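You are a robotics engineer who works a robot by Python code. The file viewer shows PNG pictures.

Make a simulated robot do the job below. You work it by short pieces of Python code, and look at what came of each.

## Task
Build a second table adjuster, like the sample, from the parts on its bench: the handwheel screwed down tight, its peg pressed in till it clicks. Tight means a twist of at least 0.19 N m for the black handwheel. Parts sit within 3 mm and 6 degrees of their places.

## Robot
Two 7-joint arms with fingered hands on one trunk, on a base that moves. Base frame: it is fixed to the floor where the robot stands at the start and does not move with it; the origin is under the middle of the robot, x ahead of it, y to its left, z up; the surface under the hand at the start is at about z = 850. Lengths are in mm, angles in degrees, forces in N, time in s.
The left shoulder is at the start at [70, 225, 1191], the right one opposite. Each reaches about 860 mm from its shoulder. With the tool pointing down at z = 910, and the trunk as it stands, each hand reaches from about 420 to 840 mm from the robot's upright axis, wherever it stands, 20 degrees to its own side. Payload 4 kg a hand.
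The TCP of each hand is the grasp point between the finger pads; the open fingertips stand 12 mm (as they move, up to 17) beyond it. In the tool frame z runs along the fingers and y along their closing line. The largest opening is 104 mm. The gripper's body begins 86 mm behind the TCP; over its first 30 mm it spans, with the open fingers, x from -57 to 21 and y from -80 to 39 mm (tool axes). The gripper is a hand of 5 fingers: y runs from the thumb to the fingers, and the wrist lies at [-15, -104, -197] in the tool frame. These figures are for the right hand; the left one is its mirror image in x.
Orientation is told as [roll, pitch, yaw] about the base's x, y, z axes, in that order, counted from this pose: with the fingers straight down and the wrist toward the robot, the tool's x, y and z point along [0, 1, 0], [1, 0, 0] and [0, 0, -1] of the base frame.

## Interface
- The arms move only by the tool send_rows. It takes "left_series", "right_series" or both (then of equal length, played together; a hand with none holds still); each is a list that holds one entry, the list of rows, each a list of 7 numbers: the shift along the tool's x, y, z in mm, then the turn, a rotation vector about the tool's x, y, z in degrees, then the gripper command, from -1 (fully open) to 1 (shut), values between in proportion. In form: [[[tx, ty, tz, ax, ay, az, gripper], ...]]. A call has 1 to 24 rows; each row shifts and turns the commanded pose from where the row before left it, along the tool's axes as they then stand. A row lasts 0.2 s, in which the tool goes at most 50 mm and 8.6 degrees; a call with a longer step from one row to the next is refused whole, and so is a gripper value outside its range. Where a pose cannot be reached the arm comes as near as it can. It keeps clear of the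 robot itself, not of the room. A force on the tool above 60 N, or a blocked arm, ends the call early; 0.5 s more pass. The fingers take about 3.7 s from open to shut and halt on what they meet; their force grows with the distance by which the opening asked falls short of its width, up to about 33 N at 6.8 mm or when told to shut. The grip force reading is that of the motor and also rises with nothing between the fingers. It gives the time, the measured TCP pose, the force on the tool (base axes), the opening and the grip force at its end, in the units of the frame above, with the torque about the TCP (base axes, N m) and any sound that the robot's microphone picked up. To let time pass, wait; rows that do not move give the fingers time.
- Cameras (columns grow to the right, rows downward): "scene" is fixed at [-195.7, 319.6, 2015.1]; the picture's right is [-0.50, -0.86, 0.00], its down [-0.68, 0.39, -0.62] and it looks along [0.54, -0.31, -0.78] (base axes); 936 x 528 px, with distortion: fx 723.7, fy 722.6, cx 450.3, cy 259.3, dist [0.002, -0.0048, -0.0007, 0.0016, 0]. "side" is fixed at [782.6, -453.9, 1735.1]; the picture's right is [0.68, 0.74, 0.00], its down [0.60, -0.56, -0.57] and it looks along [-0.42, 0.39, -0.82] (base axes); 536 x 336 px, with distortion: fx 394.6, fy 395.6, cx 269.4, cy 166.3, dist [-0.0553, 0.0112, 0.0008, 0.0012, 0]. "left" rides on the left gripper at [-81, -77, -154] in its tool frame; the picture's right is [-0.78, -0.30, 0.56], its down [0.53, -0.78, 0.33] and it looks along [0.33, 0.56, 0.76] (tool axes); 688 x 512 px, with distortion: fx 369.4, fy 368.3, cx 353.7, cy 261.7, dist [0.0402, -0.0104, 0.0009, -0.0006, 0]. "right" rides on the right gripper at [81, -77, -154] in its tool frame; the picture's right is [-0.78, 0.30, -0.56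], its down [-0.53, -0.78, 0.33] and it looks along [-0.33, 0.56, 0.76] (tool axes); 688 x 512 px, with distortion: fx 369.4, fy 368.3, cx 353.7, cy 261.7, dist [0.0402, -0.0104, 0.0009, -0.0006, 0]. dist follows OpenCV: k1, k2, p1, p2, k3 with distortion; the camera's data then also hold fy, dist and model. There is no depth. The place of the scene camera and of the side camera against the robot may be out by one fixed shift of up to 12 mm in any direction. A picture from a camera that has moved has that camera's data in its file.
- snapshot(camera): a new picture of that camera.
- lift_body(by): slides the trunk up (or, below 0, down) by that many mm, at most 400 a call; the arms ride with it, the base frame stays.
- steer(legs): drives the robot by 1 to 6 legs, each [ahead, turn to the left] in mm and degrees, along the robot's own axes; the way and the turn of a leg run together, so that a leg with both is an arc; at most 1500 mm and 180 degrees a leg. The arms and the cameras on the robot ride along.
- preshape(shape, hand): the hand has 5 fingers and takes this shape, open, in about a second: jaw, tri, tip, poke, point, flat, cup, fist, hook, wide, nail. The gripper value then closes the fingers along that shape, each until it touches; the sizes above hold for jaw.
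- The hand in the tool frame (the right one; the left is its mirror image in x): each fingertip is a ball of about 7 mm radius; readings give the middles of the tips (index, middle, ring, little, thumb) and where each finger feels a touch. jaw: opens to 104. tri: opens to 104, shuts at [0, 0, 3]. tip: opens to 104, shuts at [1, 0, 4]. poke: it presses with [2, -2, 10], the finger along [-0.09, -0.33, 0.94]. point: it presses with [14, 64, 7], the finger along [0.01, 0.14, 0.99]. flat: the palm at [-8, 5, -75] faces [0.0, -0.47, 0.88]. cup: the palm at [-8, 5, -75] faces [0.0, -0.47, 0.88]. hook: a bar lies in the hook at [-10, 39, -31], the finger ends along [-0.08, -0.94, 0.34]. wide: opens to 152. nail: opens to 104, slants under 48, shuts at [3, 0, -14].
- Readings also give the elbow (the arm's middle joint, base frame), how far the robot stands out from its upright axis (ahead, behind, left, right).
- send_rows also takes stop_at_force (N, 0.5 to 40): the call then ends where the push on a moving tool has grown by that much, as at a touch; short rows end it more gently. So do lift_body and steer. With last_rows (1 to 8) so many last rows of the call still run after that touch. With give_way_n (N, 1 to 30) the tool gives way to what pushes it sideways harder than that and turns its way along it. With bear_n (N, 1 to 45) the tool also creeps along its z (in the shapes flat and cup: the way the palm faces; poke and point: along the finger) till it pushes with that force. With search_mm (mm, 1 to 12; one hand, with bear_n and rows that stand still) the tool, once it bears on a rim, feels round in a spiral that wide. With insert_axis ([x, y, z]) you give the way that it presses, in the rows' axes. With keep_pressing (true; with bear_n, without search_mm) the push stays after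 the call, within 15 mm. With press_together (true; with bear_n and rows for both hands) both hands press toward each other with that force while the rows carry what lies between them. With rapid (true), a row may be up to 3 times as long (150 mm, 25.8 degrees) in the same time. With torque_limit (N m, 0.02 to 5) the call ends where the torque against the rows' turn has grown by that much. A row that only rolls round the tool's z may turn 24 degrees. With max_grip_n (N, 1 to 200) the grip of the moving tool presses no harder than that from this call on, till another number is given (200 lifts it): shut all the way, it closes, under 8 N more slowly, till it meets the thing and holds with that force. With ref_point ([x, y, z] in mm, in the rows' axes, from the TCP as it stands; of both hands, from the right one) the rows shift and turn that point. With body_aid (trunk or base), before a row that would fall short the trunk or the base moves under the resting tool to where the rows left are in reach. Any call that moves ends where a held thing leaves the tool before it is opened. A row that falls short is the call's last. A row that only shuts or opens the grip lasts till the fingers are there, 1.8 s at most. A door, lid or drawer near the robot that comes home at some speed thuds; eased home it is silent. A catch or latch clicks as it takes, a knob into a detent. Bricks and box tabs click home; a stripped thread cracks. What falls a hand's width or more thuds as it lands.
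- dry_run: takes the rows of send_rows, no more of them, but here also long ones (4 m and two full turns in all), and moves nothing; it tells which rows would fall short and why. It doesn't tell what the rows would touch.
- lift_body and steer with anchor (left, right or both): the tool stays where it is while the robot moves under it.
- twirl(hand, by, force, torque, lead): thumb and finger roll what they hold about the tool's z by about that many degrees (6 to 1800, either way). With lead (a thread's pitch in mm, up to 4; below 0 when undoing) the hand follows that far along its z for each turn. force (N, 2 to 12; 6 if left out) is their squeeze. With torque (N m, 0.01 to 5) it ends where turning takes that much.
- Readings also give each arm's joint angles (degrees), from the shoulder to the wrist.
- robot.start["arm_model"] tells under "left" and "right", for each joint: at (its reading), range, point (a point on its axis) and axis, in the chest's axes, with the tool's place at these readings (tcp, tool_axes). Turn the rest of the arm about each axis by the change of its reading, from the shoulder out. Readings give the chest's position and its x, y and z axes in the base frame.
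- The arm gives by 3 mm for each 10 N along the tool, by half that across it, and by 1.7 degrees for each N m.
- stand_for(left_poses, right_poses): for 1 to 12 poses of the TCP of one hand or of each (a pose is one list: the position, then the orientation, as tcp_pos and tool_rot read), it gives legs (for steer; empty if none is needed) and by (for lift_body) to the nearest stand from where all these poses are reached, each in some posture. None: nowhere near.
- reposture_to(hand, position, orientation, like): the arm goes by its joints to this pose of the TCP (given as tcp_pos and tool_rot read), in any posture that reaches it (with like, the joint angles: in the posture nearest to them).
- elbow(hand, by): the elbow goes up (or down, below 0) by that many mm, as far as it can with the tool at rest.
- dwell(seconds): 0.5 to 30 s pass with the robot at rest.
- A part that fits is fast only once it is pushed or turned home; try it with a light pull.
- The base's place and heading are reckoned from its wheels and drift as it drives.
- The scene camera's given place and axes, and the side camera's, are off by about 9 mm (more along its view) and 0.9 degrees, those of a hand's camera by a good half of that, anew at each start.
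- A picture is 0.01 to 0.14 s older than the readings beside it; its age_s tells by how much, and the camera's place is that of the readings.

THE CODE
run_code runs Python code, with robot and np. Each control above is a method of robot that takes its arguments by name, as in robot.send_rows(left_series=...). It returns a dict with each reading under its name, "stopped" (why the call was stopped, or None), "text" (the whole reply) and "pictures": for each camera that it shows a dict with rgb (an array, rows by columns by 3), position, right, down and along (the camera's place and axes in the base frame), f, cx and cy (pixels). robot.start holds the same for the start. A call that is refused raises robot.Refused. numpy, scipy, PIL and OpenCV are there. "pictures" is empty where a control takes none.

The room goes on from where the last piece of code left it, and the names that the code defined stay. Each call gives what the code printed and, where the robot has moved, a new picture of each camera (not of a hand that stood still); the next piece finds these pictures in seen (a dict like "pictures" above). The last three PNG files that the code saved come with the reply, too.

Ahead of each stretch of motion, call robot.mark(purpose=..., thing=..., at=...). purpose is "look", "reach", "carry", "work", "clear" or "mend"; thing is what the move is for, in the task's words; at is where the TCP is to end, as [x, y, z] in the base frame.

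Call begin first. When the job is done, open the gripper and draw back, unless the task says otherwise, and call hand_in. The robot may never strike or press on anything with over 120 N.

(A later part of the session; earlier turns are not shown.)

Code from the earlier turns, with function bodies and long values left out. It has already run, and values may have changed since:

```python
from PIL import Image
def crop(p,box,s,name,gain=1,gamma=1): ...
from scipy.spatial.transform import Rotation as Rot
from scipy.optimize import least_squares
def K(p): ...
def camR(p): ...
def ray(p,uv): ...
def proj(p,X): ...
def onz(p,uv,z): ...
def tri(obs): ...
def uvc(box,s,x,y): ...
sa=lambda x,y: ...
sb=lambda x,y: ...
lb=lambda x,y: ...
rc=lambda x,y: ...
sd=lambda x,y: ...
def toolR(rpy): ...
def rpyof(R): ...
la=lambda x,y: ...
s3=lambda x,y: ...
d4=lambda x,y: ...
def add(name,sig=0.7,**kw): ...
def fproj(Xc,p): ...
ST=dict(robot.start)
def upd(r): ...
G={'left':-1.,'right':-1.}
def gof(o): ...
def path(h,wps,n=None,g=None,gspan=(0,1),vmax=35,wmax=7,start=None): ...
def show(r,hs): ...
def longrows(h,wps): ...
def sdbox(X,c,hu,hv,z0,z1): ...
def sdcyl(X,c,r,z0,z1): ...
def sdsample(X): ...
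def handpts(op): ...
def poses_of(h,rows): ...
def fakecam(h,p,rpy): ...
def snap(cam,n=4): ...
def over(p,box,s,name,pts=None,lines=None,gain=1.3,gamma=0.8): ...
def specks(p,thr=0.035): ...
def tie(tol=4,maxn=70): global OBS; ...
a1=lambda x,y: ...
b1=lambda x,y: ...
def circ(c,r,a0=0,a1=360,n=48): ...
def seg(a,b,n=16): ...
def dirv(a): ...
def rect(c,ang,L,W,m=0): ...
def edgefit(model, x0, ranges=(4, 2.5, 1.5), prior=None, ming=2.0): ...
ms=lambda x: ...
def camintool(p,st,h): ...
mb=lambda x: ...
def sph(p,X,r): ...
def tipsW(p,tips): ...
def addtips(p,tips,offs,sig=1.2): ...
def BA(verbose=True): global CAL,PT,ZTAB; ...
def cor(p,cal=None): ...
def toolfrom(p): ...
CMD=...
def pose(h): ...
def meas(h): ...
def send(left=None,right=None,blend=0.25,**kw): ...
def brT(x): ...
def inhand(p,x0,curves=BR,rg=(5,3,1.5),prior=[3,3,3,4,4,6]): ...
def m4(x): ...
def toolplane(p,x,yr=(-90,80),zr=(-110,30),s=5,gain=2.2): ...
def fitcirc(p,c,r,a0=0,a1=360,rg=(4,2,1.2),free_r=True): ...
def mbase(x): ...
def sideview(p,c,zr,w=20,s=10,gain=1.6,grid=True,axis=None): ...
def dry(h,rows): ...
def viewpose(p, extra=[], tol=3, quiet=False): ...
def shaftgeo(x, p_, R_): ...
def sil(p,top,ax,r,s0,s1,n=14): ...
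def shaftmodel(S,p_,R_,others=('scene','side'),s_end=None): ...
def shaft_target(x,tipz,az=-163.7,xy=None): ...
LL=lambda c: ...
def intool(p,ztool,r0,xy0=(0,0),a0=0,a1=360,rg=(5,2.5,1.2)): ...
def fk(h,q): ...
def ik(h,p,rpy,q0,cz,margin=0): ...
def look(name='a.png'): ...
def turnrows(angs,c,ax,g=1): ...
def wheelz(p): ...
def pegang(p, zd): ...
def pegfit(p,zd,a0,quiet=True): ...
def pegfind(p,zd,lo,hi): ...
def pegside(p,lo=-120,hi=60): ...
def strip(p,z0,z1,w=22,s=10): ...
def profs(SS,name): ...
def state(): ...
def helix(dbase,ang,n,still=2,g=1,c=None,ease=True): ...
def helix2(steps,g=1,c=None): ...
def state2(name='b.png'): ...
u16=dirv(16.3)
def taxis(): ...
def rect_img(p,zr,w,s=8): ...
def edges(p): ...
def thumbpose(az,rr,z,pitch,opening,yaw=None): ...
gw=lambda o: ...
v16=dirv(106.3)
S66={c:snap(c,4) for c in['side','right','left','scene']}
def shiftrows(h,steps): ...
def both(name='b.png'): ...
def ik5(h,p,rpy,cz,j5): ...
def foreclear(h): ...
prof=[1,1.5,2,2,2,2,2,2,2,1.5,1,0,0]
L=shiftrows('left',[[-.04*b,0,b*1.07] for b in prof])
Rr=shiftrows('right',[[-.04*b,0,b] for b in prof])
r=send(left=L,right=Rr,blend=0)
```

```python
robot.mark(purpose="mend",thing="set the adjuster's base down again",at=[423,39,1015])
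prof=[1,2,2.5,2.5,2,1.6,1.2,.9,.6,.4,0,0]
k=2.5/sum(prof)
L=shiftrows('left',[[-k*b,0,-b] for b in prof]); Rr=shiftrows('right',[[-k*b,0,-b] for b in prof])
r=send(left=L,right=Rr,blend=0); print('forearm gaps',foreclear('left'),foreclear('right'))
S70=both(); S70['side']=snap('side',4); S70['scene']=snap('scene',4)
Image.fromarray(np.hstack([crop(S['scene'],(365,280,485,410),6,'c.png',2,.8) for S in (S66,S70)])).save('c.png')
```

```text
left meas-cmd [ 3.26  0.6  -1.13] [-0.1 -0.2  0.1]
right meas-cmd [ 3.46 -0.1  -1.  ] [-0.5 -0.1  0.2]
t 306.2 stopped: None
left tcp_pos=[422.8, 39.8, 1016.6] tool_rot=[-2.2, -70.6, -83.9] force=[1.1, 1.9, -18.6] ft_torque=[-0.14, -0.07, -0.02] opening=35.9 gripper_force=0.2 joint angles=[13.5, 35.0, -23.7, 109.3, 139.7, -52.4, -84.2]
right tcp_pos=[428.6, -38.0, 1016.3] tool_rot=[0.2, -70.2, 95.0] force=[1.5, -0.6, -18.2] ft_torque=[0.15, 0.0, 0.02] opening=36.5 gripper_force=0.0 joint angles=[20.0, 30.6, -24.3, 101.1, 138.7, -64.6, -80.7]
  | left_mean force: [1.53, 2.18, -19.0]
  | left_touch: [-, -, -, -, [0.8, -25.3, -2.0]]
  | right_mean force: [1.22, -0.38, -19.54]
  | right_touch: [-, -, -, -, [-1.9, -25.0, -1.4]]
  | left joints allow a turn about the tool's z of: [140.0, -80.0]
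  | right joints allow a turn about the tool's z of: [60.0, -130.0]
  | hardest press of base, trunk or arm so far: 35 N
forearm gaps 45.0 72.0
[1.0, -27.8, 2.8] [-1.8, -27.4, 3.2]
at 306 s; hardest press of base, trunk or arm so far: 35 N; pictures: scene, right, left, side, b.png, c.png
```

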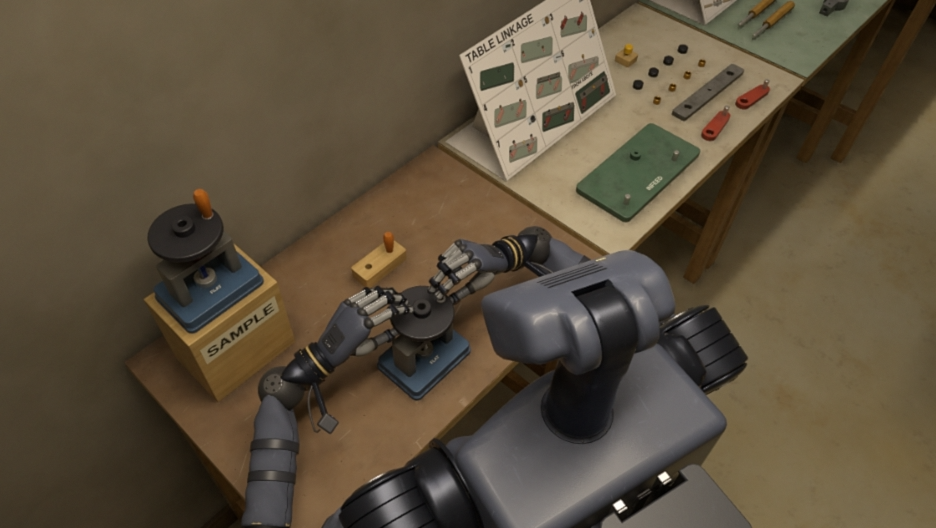

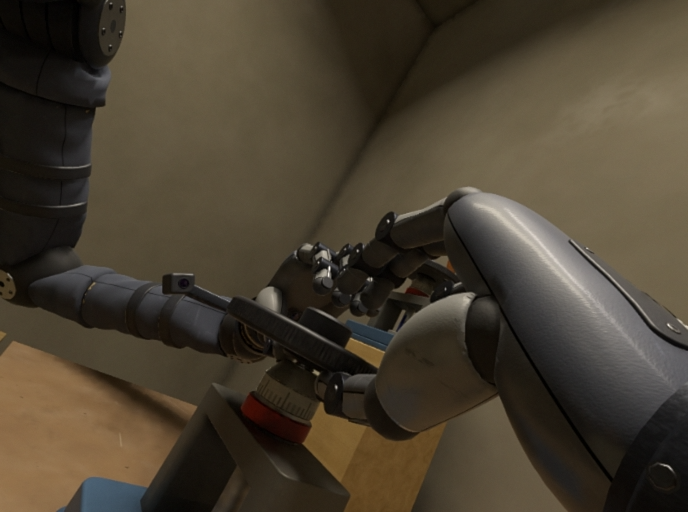

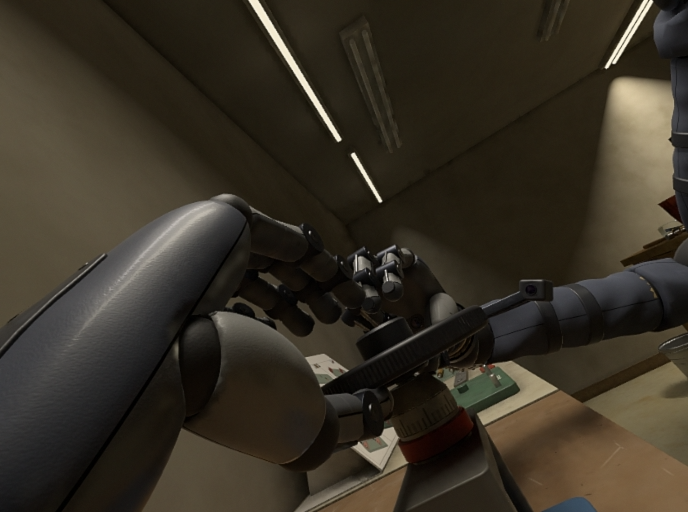

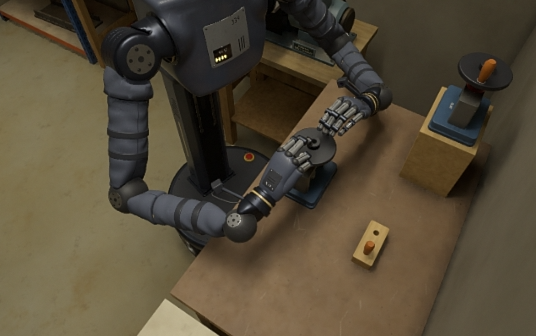

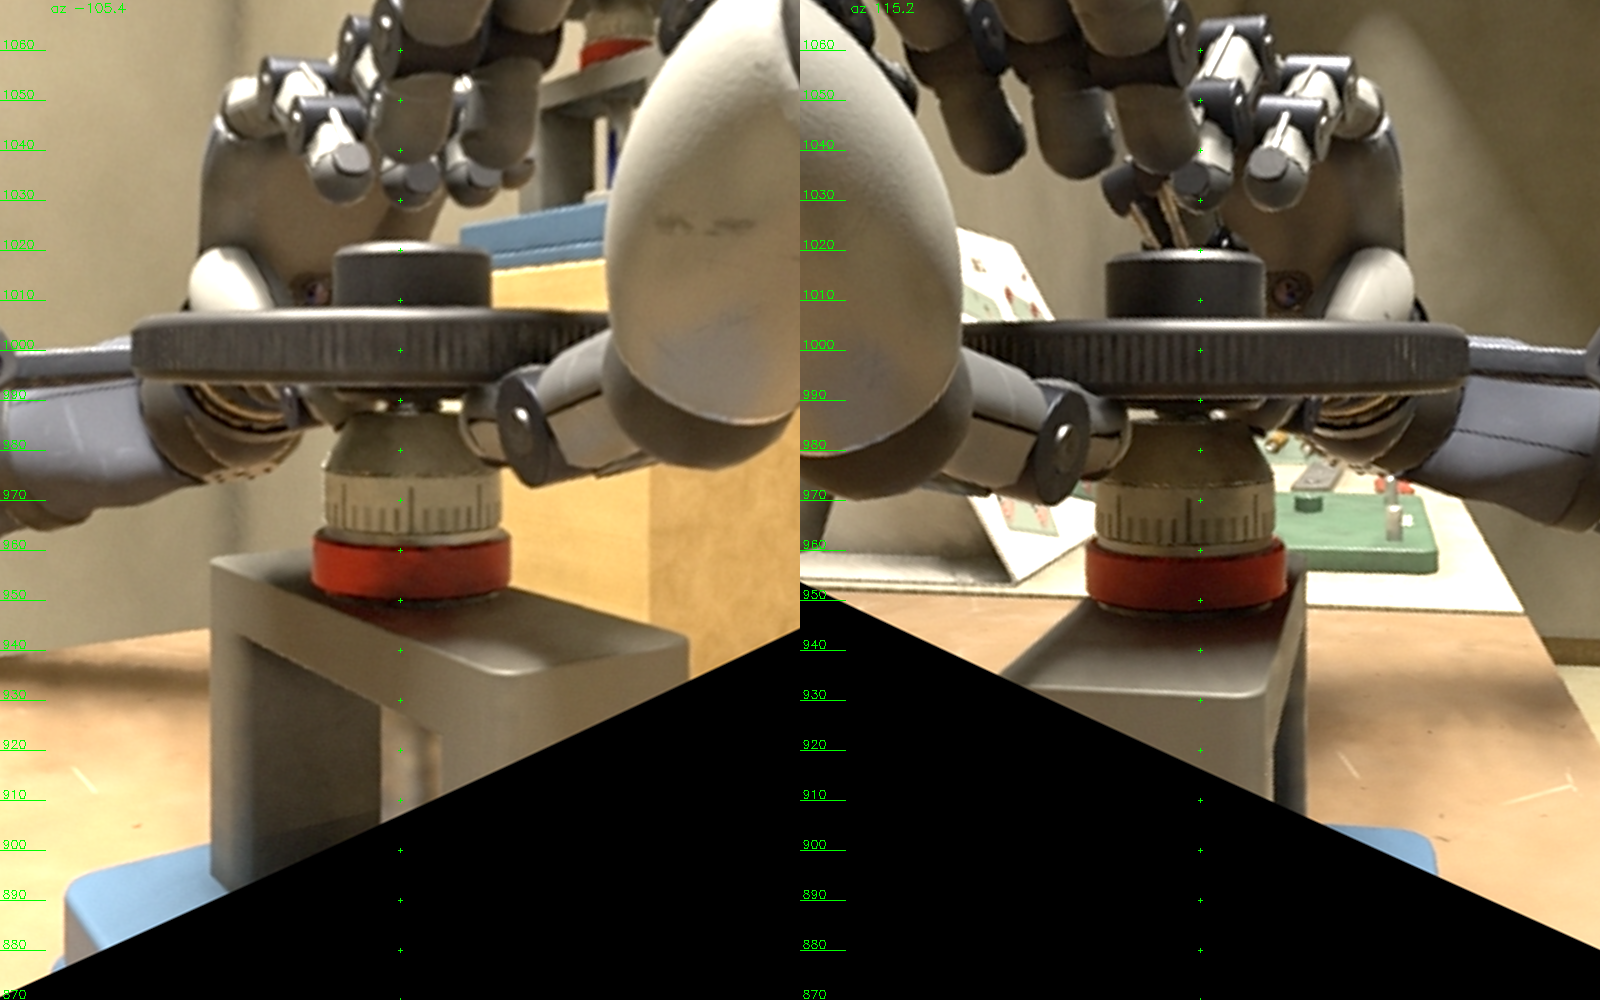

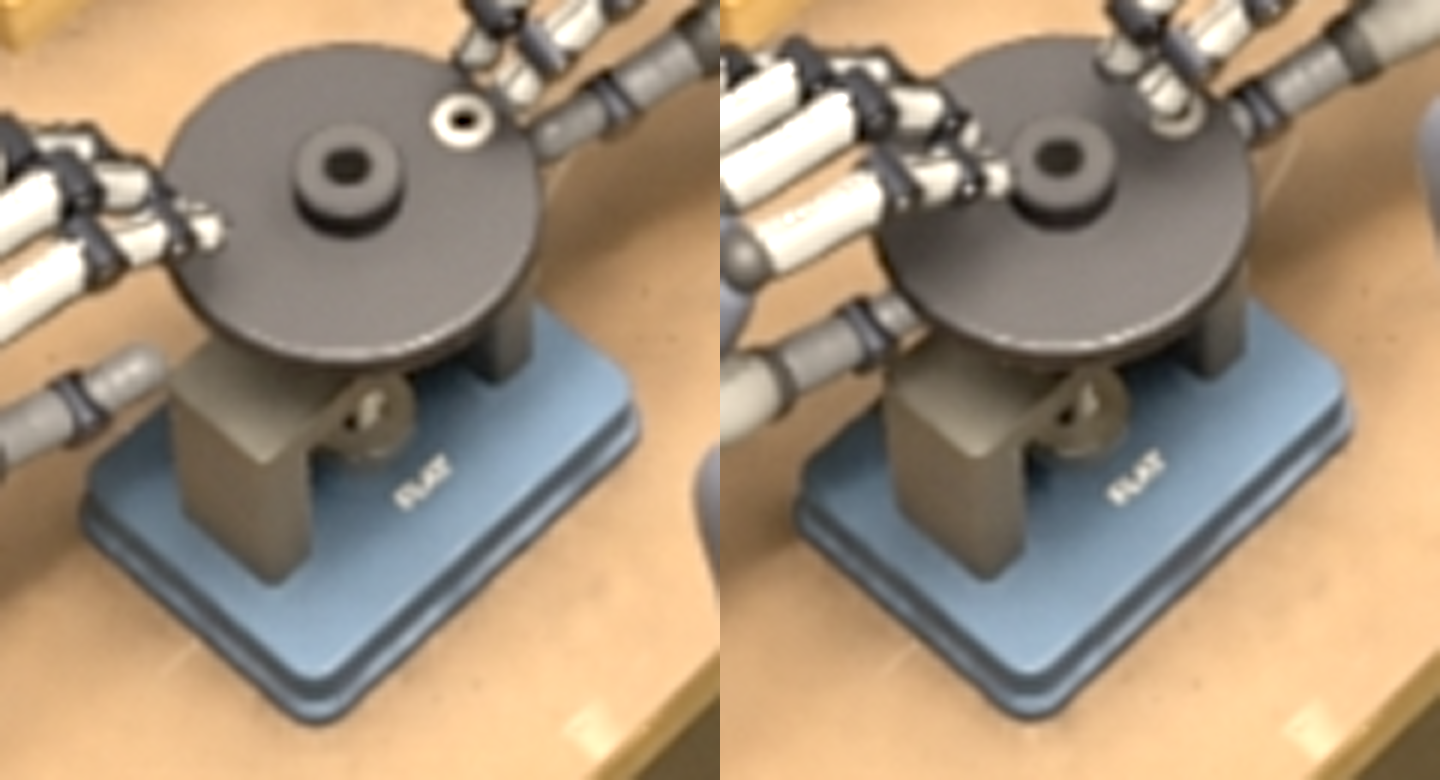

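```python
def twist2(C,angs,dzs,fy=0.4):
    out={}
    for h in('left','right'):
        p,R=toolfrom(SL[h]); tb=np.array([0,-27.,-1]); b=p+R@tb; rows=[]; PP=[]
        for a,dz in zip(angs,dzs[h] if isinstance(dzs,dict) else dzs):
            b=np.r_[C,b[2]+dz]+Rot.from_euler('z',a,degrees=True).apply(b-np.r_[C,b[2]]); R2=Rot.from_euler('z',a*fy,degrees=True).as_matrix()@R; p2=b-R2@tb
            rows.append([*map(float,R.T@(p2-p)),*map(float,np.degrees(Rot.from_matrix(R.T@R2).as_rotvec())),float(G[h])]); p,R=p2,R2; PP.append((p,R,b))
        out[h]=(rows,PP)
    return out
SL=S70
for h in('left','right'): viewpose(SL[h])
C=np.array([427.3,0.9])
o=twist2(C,[0]+[3.5]*20,[0]+[.7]*20)
for h in o:
    for p,R,b in o[h][1][::5]: print(h,'thumb',(b[:2]-C).round(0),ik5(h,p,rpyof(R),1184,138),(p+R@np.array([0,-104,-197])).round(0))
print(robot.dry_run(left_series=[o['left'][0]],right_series=[o['right'][0]])['text'].split('\n')[0])
```

```text
view 2 [-0.15  0.42 -0.2  -0.05 -0.03  0.03] tool [ 423.43   40.39 1014.  ] [ -1.9  -70.54 -84.14]
view 0 [0. 0. 0. 0. 0. 0.] tool [ 428.03  -38.62 1016.64] [  0.44 -70.09  94.98]
left thumb [-5. 49.] (array([ 13.,  33., -22., 108., 138., -54., -83.]), array([152., 400., 916.]), np.float64(85.0), np.float64(0.0)) [407. 260. 982.]
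left thumb [-19.  46.] (array([  8.,  37., -23., 116., 138., -43., -86.]), array([124., 416., 920.]), np.float64(94.0), np.float64(0.0)) [367. 253. 985.]
left thumb [-32.  38.] (array([  3.,  39., -24., 124., 138., -31., -90.]), array([102., 428., 925.]), np.float64(102.0), np.float64(0.0)) [330. 239. 989.]
left thumb [-42.  26.] (array([  0.,  41., -28., 130., 138., -19., -95.]), array([ 89., 433., 928.]), np.float64(108.0), np.float64(0.0)) [296. 218. 992.]
left thumb [-48.  12.] (array([  -1.,   40.,  -33.,  135.,  138.,   -6., -102.]), array([ 83., 430., 925.]), np.float64(112.0), np.float64(0.0)) [267. 192. 996.]
right thumb [  2. -50.] (array([ 20.,  30., -24., 100., 138., -66., -80.]), array([ 187., -382.,  918.]), np.float64(116.0), np.float64(0.0)) [ 449. -258.  986.]
right thumb [ 16. -47.] (array([ 27.,  26., -25.,  91., 138., -75., -78.]), array([ 221., -360.,  923.]), np.float64(111.0), np.float64(0.0)) [ 489. -252.  989.]
right thumb [ 30. -40.] (array([ 33.,  21., -26.,  82., 138., -84., -77.]), array([ 254., -336.,  933.]), np.float64(110.0), np.float64(0.0)) [ 527. -237.  993.]
right thumb [ 40. -29.] (array([ 39.,  16., -28.,  73., 138., -92., -77.]), array([ 284., -310.,  947.]), np.float64(114.0), np.float64(0.0)) [ 561. -217.  996.]
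right thumb [ 47. -15.] (array([ 45.,  12., -30.,  63., 138., -99., -77.]), array([ 311., -282.,  965.]), np.float64(124.0), np.float64(0.0)) [ 590. -190. 1000.]
every row is in reach
at 306 s; hardest press of base, trunk or arm so far: 35 N; pictures: scene, side
```

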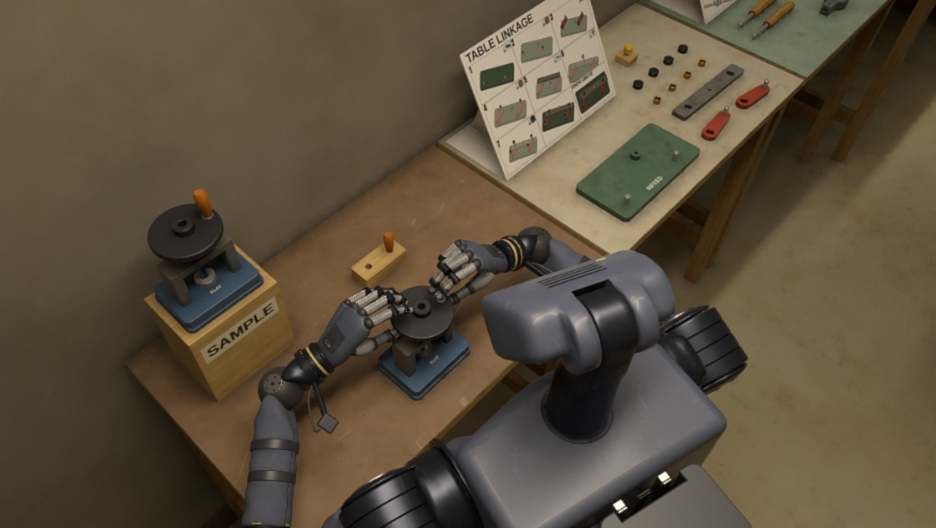

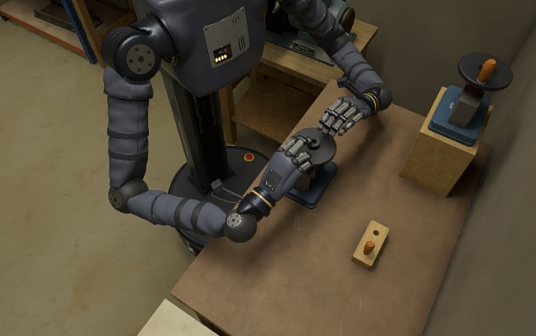

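```python
robot.mark(purpose="mend",thing="turn the spindle back to its flat",at=[406,36,1020])
angs=[0.3,1,1.8,2.3,2.5,2.5,2.5,2.5,2.5,2.5,2.3,1.5,0,0]
dz=[.5,.25,.15]+[a*.175 for a in angs[3:]]
o=twist2(C,angs,dz)
r=send(left=o['left'][0],right=o['right'][0],blend=0); print('forearm gaps',foreclear('left'),foreclear('right'))
def tq():
    T=0
    for h in('left','right'):
        F=np.array(ST[h+'_mean force']); rr=(np.array(ST[h+'_tcp_pos'][:2])-C)/1000; T+=ST[h+'_ft_torque'][2]+rr[0]*F[1]-rr[1]*F[0]
    return round(T,3)
print('T',tq())
S71=both(); S71['side']=snap('side',4); S71['scene']=snap('scene',4)
Image.fromarray(np.hstack([crop(S['scene'],(365,280,485,410),6,'c.png',2,.8) for S in (S70,S71)])).save('c.png')
```

```text
left meas-cmd [ 2.33 -0.58 -2.93] [-0.67 -0.51  0.69]
right meas-cmd [ 2.24  1.15 -2.96] [-0.09  0.11 -0.39]
t 309.5 stopped: None
left tcp_pos=[403.7, 32.6, 1019.4] tool_rot=[-2.7, -70.9, -73.7] force=[0.5, 0.7, -24.3] ft_torque=[-0.26, -0.09, 0.06] opening=37.1 gripper_force=0.1 joint angles=[4.4, 36.5, -21.7, 120.3, 136.0, -38.8, -85.9]
right tcp_pos=[445.9, -32.0, 1018.9] tool_rot=[0.6, -70.0, 104.1] force=[0.3, -0.7, -23.7] ft_torque=[0.29, 0.13, -0.01] opening=37.3 gripper_force=0.1 joint angles=[29.4, 26.3, -28.0, 89.3, 140.4, -76.0, -79.4]
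  | left_mean force: [0.24, 0.69, -24.01]
  | left_touch: [-, -, -, -, [0.2, -25.9, -3.1]]
  | right_mean force: [-0.22, -0.51, -24.15]
  | right_touch: [-, -, -, -, [-1.0, -27.4, -4.2]]
  | left joints allow a turn about the tool's z of: [160.0, -70.0]
  | right joints allow a turn about the tool's z of: [80.0, -110.0]
  | hardest press of base, trunk or arm so far: 35 N
forearm gaps 48.0 68.0
T 0.009
[0.1, -30.3, 4.0] [-2.0, -29.0, 3.5]
at 309 s; hardest press of base, trunk or arm so far: 35 N; pictures: scene, right, left, side, b.png, c.png
```

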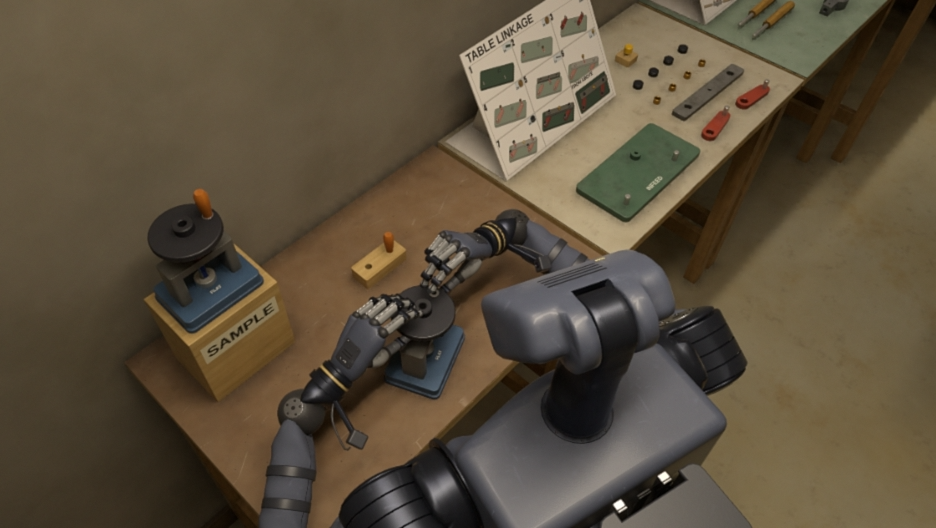

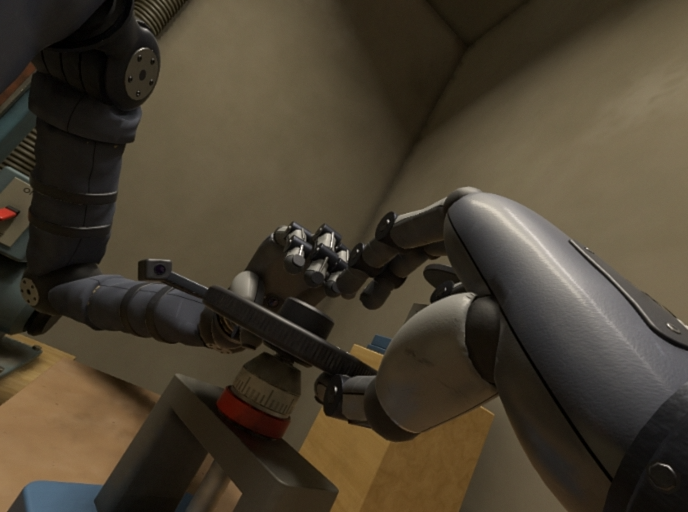

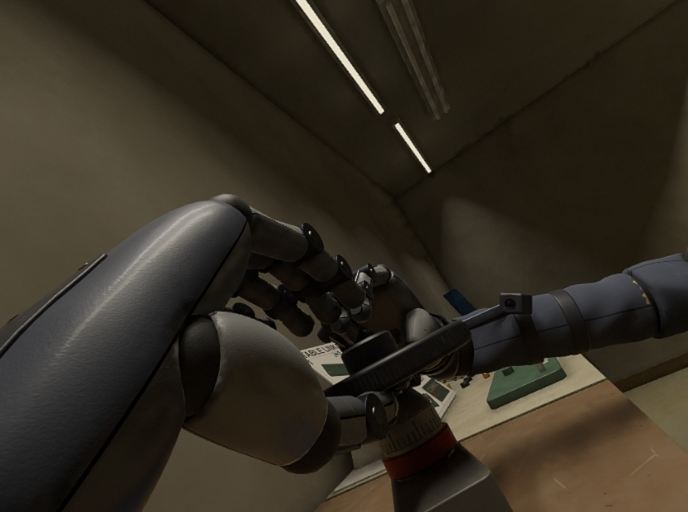

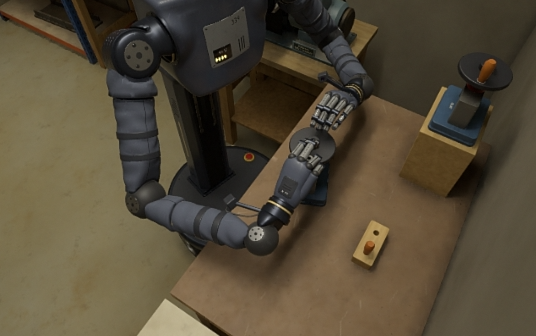

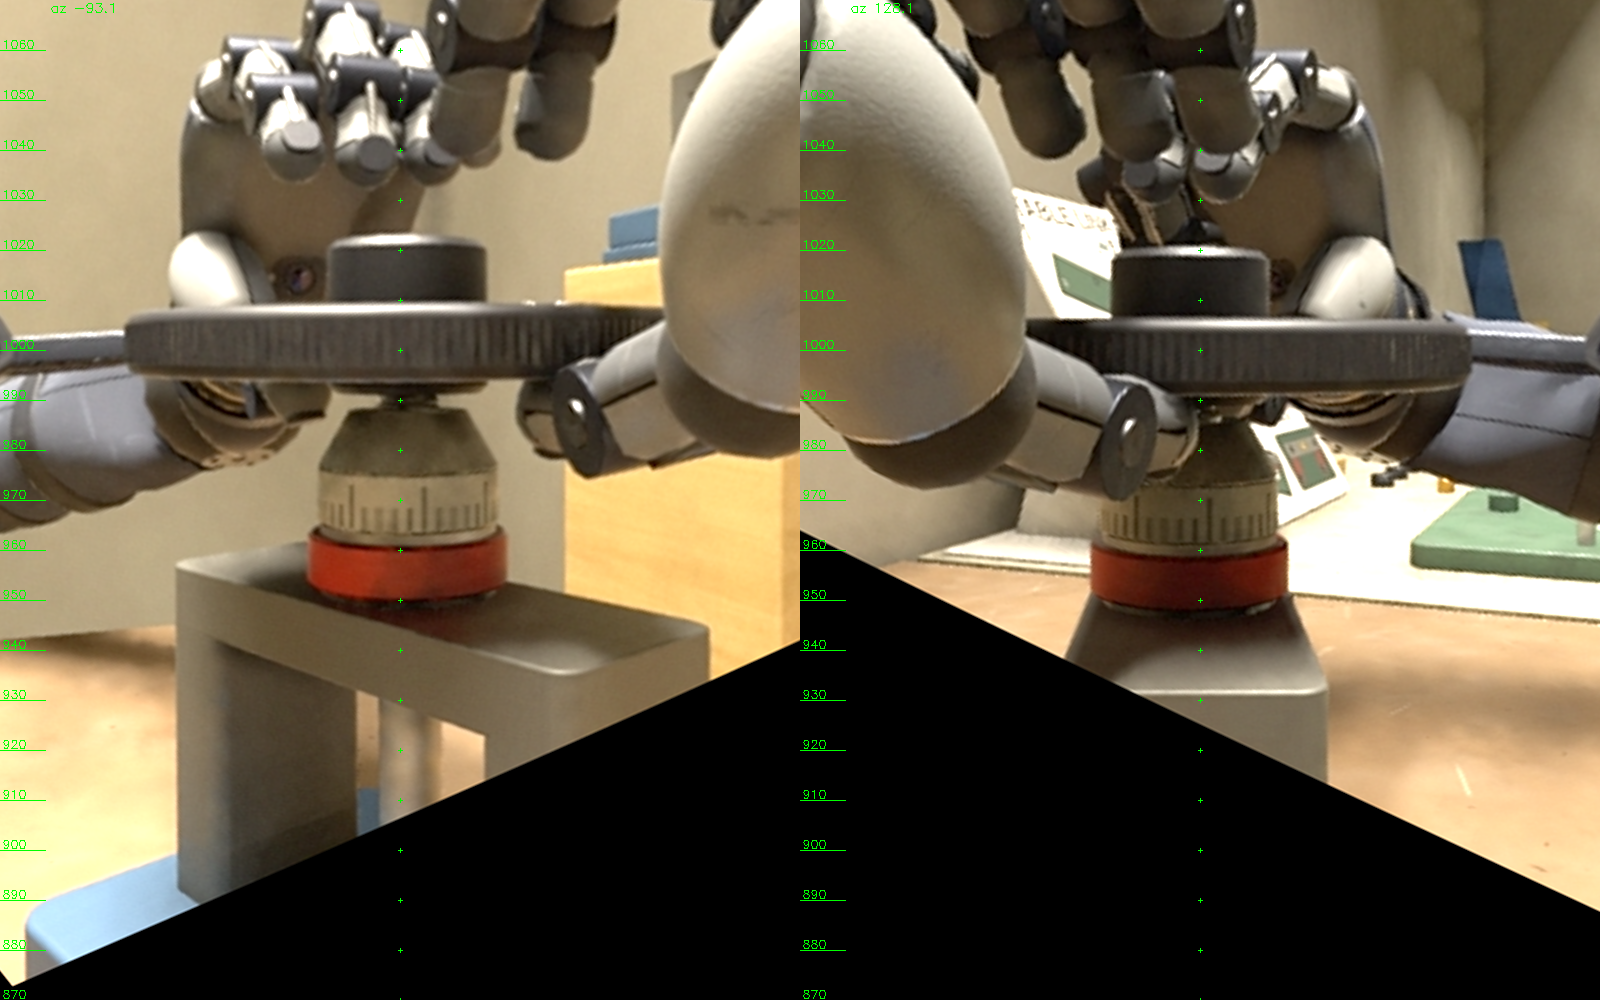

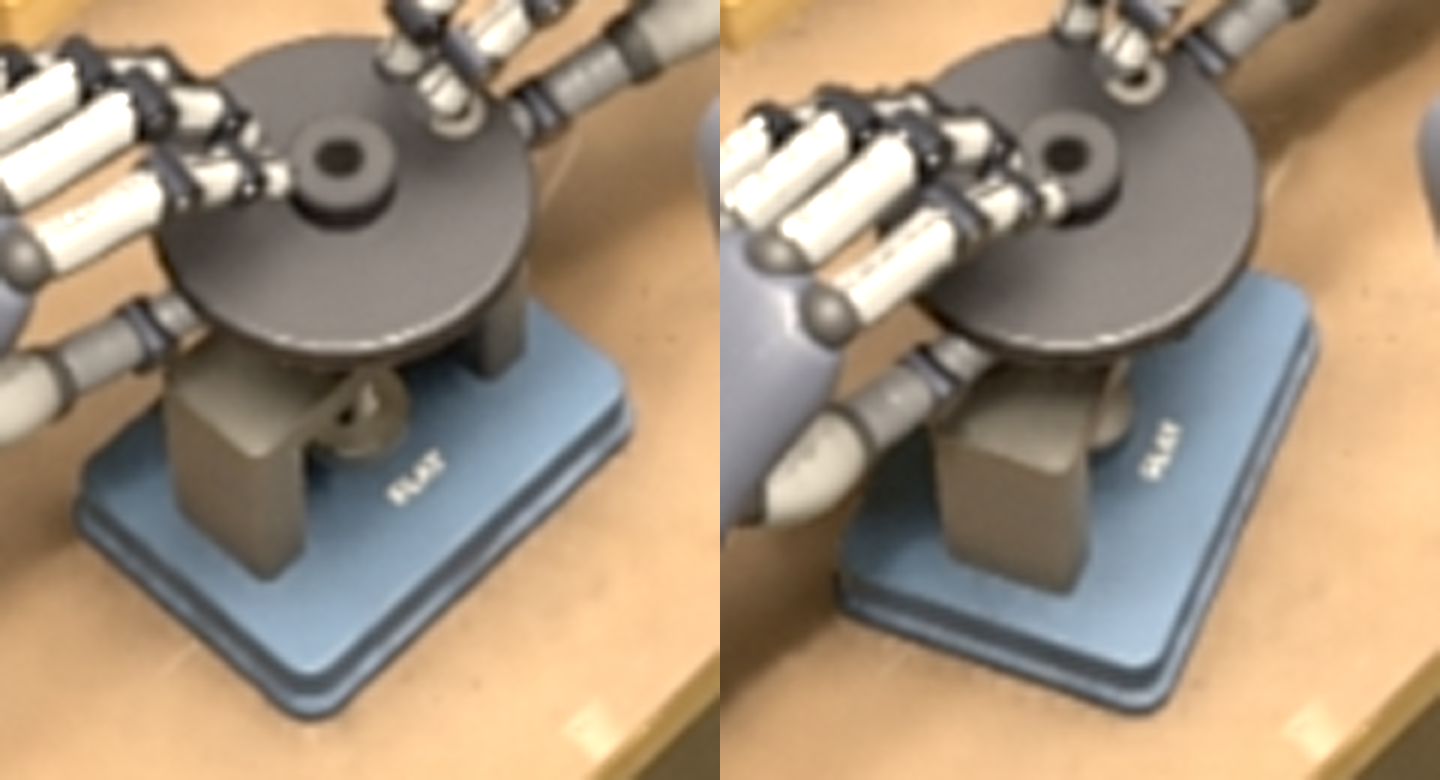

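```python
robot.mark(purpose="mend",thing="adjuster's base back to its heading",at=[425,40,1020])
SL=S71
for h in('left','right'): viewpose(SL[h],quiet=True)
C=np.array([426.3,0.9])
angs=[-.8,-2.2,-3.4,-4.2,-4.4,-4.2,-3.6,-2.6,-1.4,-.5,0,0]
dz=[.4,.4,.2,0,0,0,0,0,-.2,-.3,0,0]
o=twist2(C,angs,dz)
print(ik5('left',o['left'][1][-1][0],rpyof(o['left'][1][-1][1]),1184,134))
r=send(left=o['left'][0],right=o['right'][0],blend=0); print('forearm gaps',foreclear('left'),foreclear('right'),'T',tq())
S72=both(); S72['side']=snap('side',4); S72['scene']=snap('scene',4)
Image.fromarray(np.hstack([crop(S['scene'],(365,280,485,410),6,'c.png',2,.8) for S in (S66,S72)])).save('c.png')
```

```text
(array([ 13.,  30., -19., 107., 134., -58., -79.]), array([155., 382., 906.]), np.float64(72.0), np.float64(0.0))
left meas-cmd [ 3.49 -0.04 -3.89] [ 0.4  -0.13 -0.55]
right meas-cmd [ 3.69  1.36 -2.37] [-1.05 -0.29  0.38]
t 312.0 stopped: None
left tcp_pos=[424.6, 38.9, 1019.0] tool_rot=[-1.9, -70.5, -85.6] force=[-1.4, 0.2, -24.1] ft_torque=[-0.28, -0.01, -0.09] opening=36.6 gripper_force=0.1 joint angles=[14.8, 34.6, -24.1, 108.5, 139.9, -53.6, -83.5]
right tcp_pos=[426.7, -36.9, 1020.0] tool_rot=[-0.2, -70.4, 93.8] force=[1.1, -0.3, -22.1] ft_torque=[0.29, 0.02, -0.04] opening=37.6 gripper_force=0.0 joint angles=[18.6, 31.0, -23.5, 103.1, 138.3, -62.7, -80.6]
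  | left_mean force: [-0.54, 1.75, -23.83]
  | left_touch: [-, -, -, -, [-0.3, -27.1, -2.4]]
  | right_mean force: [1.8, -0.81, -22.1]
  | right_touch: [-, -, -, -, [-1.4, -26.9, -4.0]]
  | left joints allow a turn about the tool's z of: [140.0, -80.0]
  | right joints allow a turn about the tool's z of: [60.0, -130.0]
  | hardest press of base, trunk or arm so far: 35 N
forearm gaps 45.0 75.0 T -0.045
[0.1, -30.3, 4.0] [-1.1, -30.0, 2.8]
at 312 s; hardest press of base, trunk or arm so far: 35 N; pictures: scene, right, left, side, b.png, c.png
```

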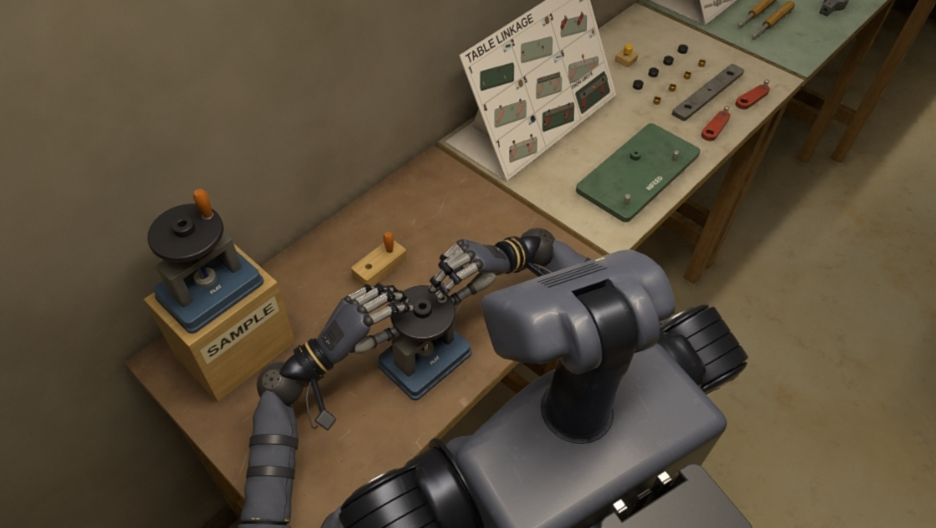

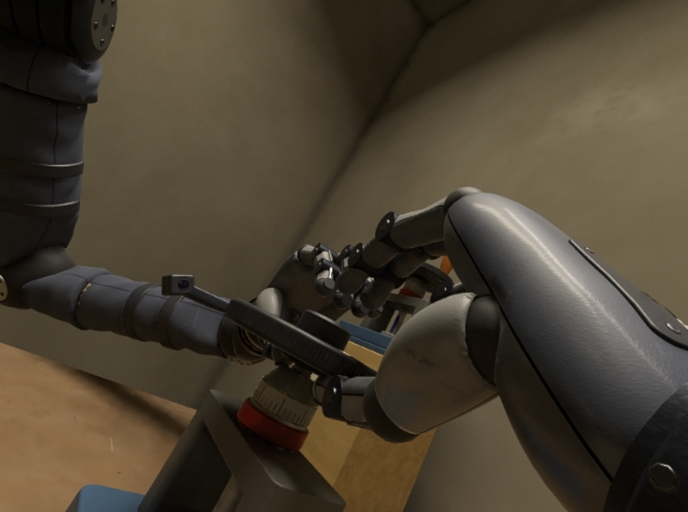

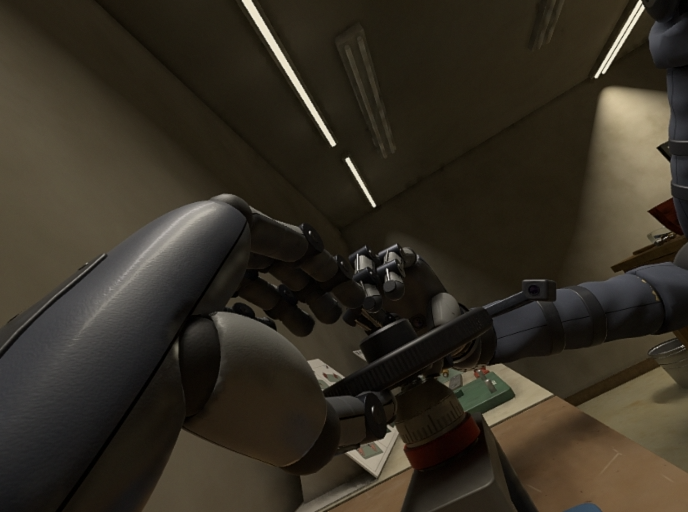

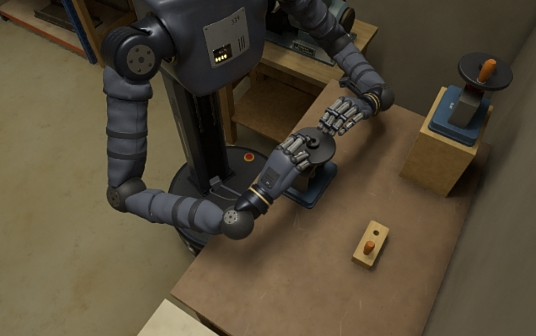

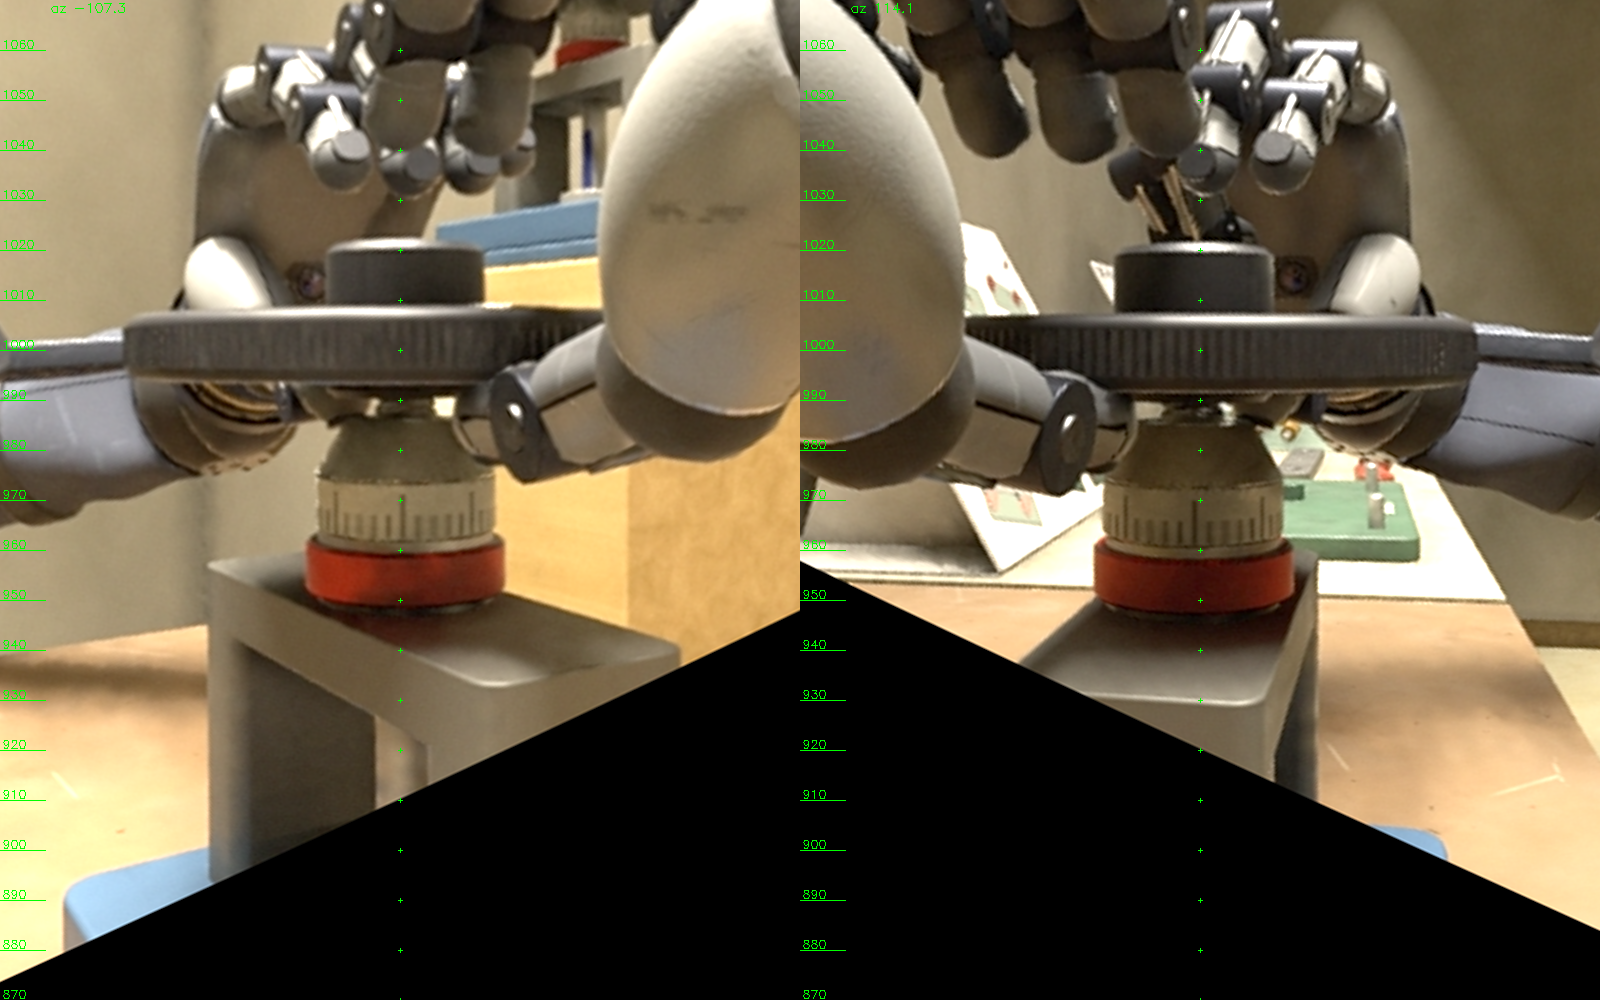

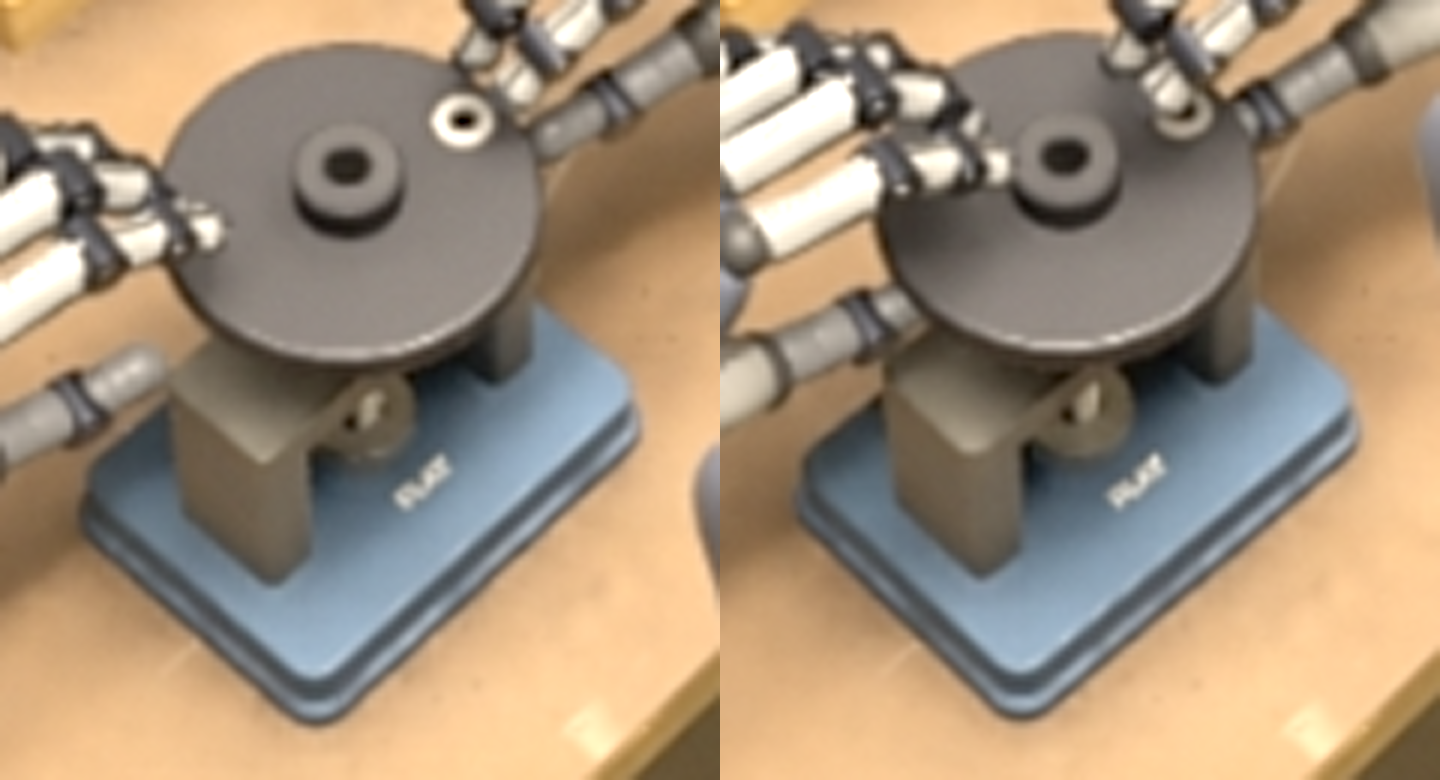

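```python
robot.mark(purpose="mend",thing="turn the spindle back to its flat",at=[411,36,1019])
SL=S72
for h in('left','right'): viewpose(SL[h],quiet=True)
C=np.array([425.6,0.3])
angs=[0,0,.4,1.2,1.8,2,2,2,2,2,1.4,0,0]
dz=[-.7,-.7,-.1,0,0]+[a*.08 for a in angs[5:]]
o=twist2(C,angs,{'left':[dz[0]-.25]+dz[1:],'right':dz})
r=send(left=o['left'][0],right=o['right'][0],blend=0); print('forearm gaps',foreclear('left'),foreclear('right'),'T',tq())
def both2(prev):
    S=both(); S['side']=snap('side',3); S['scene']=snap('scene',4)
    Image.fromarray(np.hstack([crop(s['scene'],(365,280,485,410),6,'c.png',2,.8) for s in (prev,S)])).save('c.png')
    for h in('left','right'): viewpose(S[h],quiet=True)
    return S
S73=both2(S72)
```

```text
left meas-cmd [ 3.88 -0.88 -2.39] [ 0.05 -0.25 -0.12]
right meas-cmd [ 2.49  0.9  -1.82] [-0.69 -0.16  0.4 ]
t 314.8 stopped: None
left tcp_pos=[413.7, 36.0, 1019.7] tool_rot=[-2.2, -70.6, -79.3] force=[0.7, 0.9, -22.0] ft_torque=[-0.21, -0.07, 0.03] opening=36.5 gripper_force=0.1 joint angles=[9.2, 36.3, -22.7, 115.1, 138.3, -45.6, -84.9]
right tcp_pos=[436.9, -35.5, 1019.9] tool_rot=[0.2, -70.3, 99.7] force=[-0.9, -0.9, -22.2] ft_torque=[0.24, 0.11, 0.03] opening=37.0 gripper_force=0.1 joint angles=[25.0, 29.4, -26.8, 95.6, 140.6, -69.7, -80.5]
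  | left_mean force: [1.45, 1.37, -21.62]
  | left_touch: [-, -, -, -, [0.8, -25.0, -3.0]]
  | right_mean force: [-0.65, -1.12, -21.72]
  | right_touch: [-, -, -, -, [-0.2, -26.4, -4.8]]
  | left joints allow a turn about the tool's z of: [150.0, -80.0]
  | right joints allow a turn about the tool's z of: [70.0, -120.0]
  | hardest press of base, trunk or arm so far: 35 N
forearm gaps 48.0 71.0 T -0.044
[0.0, -28.5, 3.5] [0.0, -27.9, 2.5]
at 315 s; hardest press of base, trunk or arm so far: 35 N; pictures: scene, right, left, side, b.png, c.png
```

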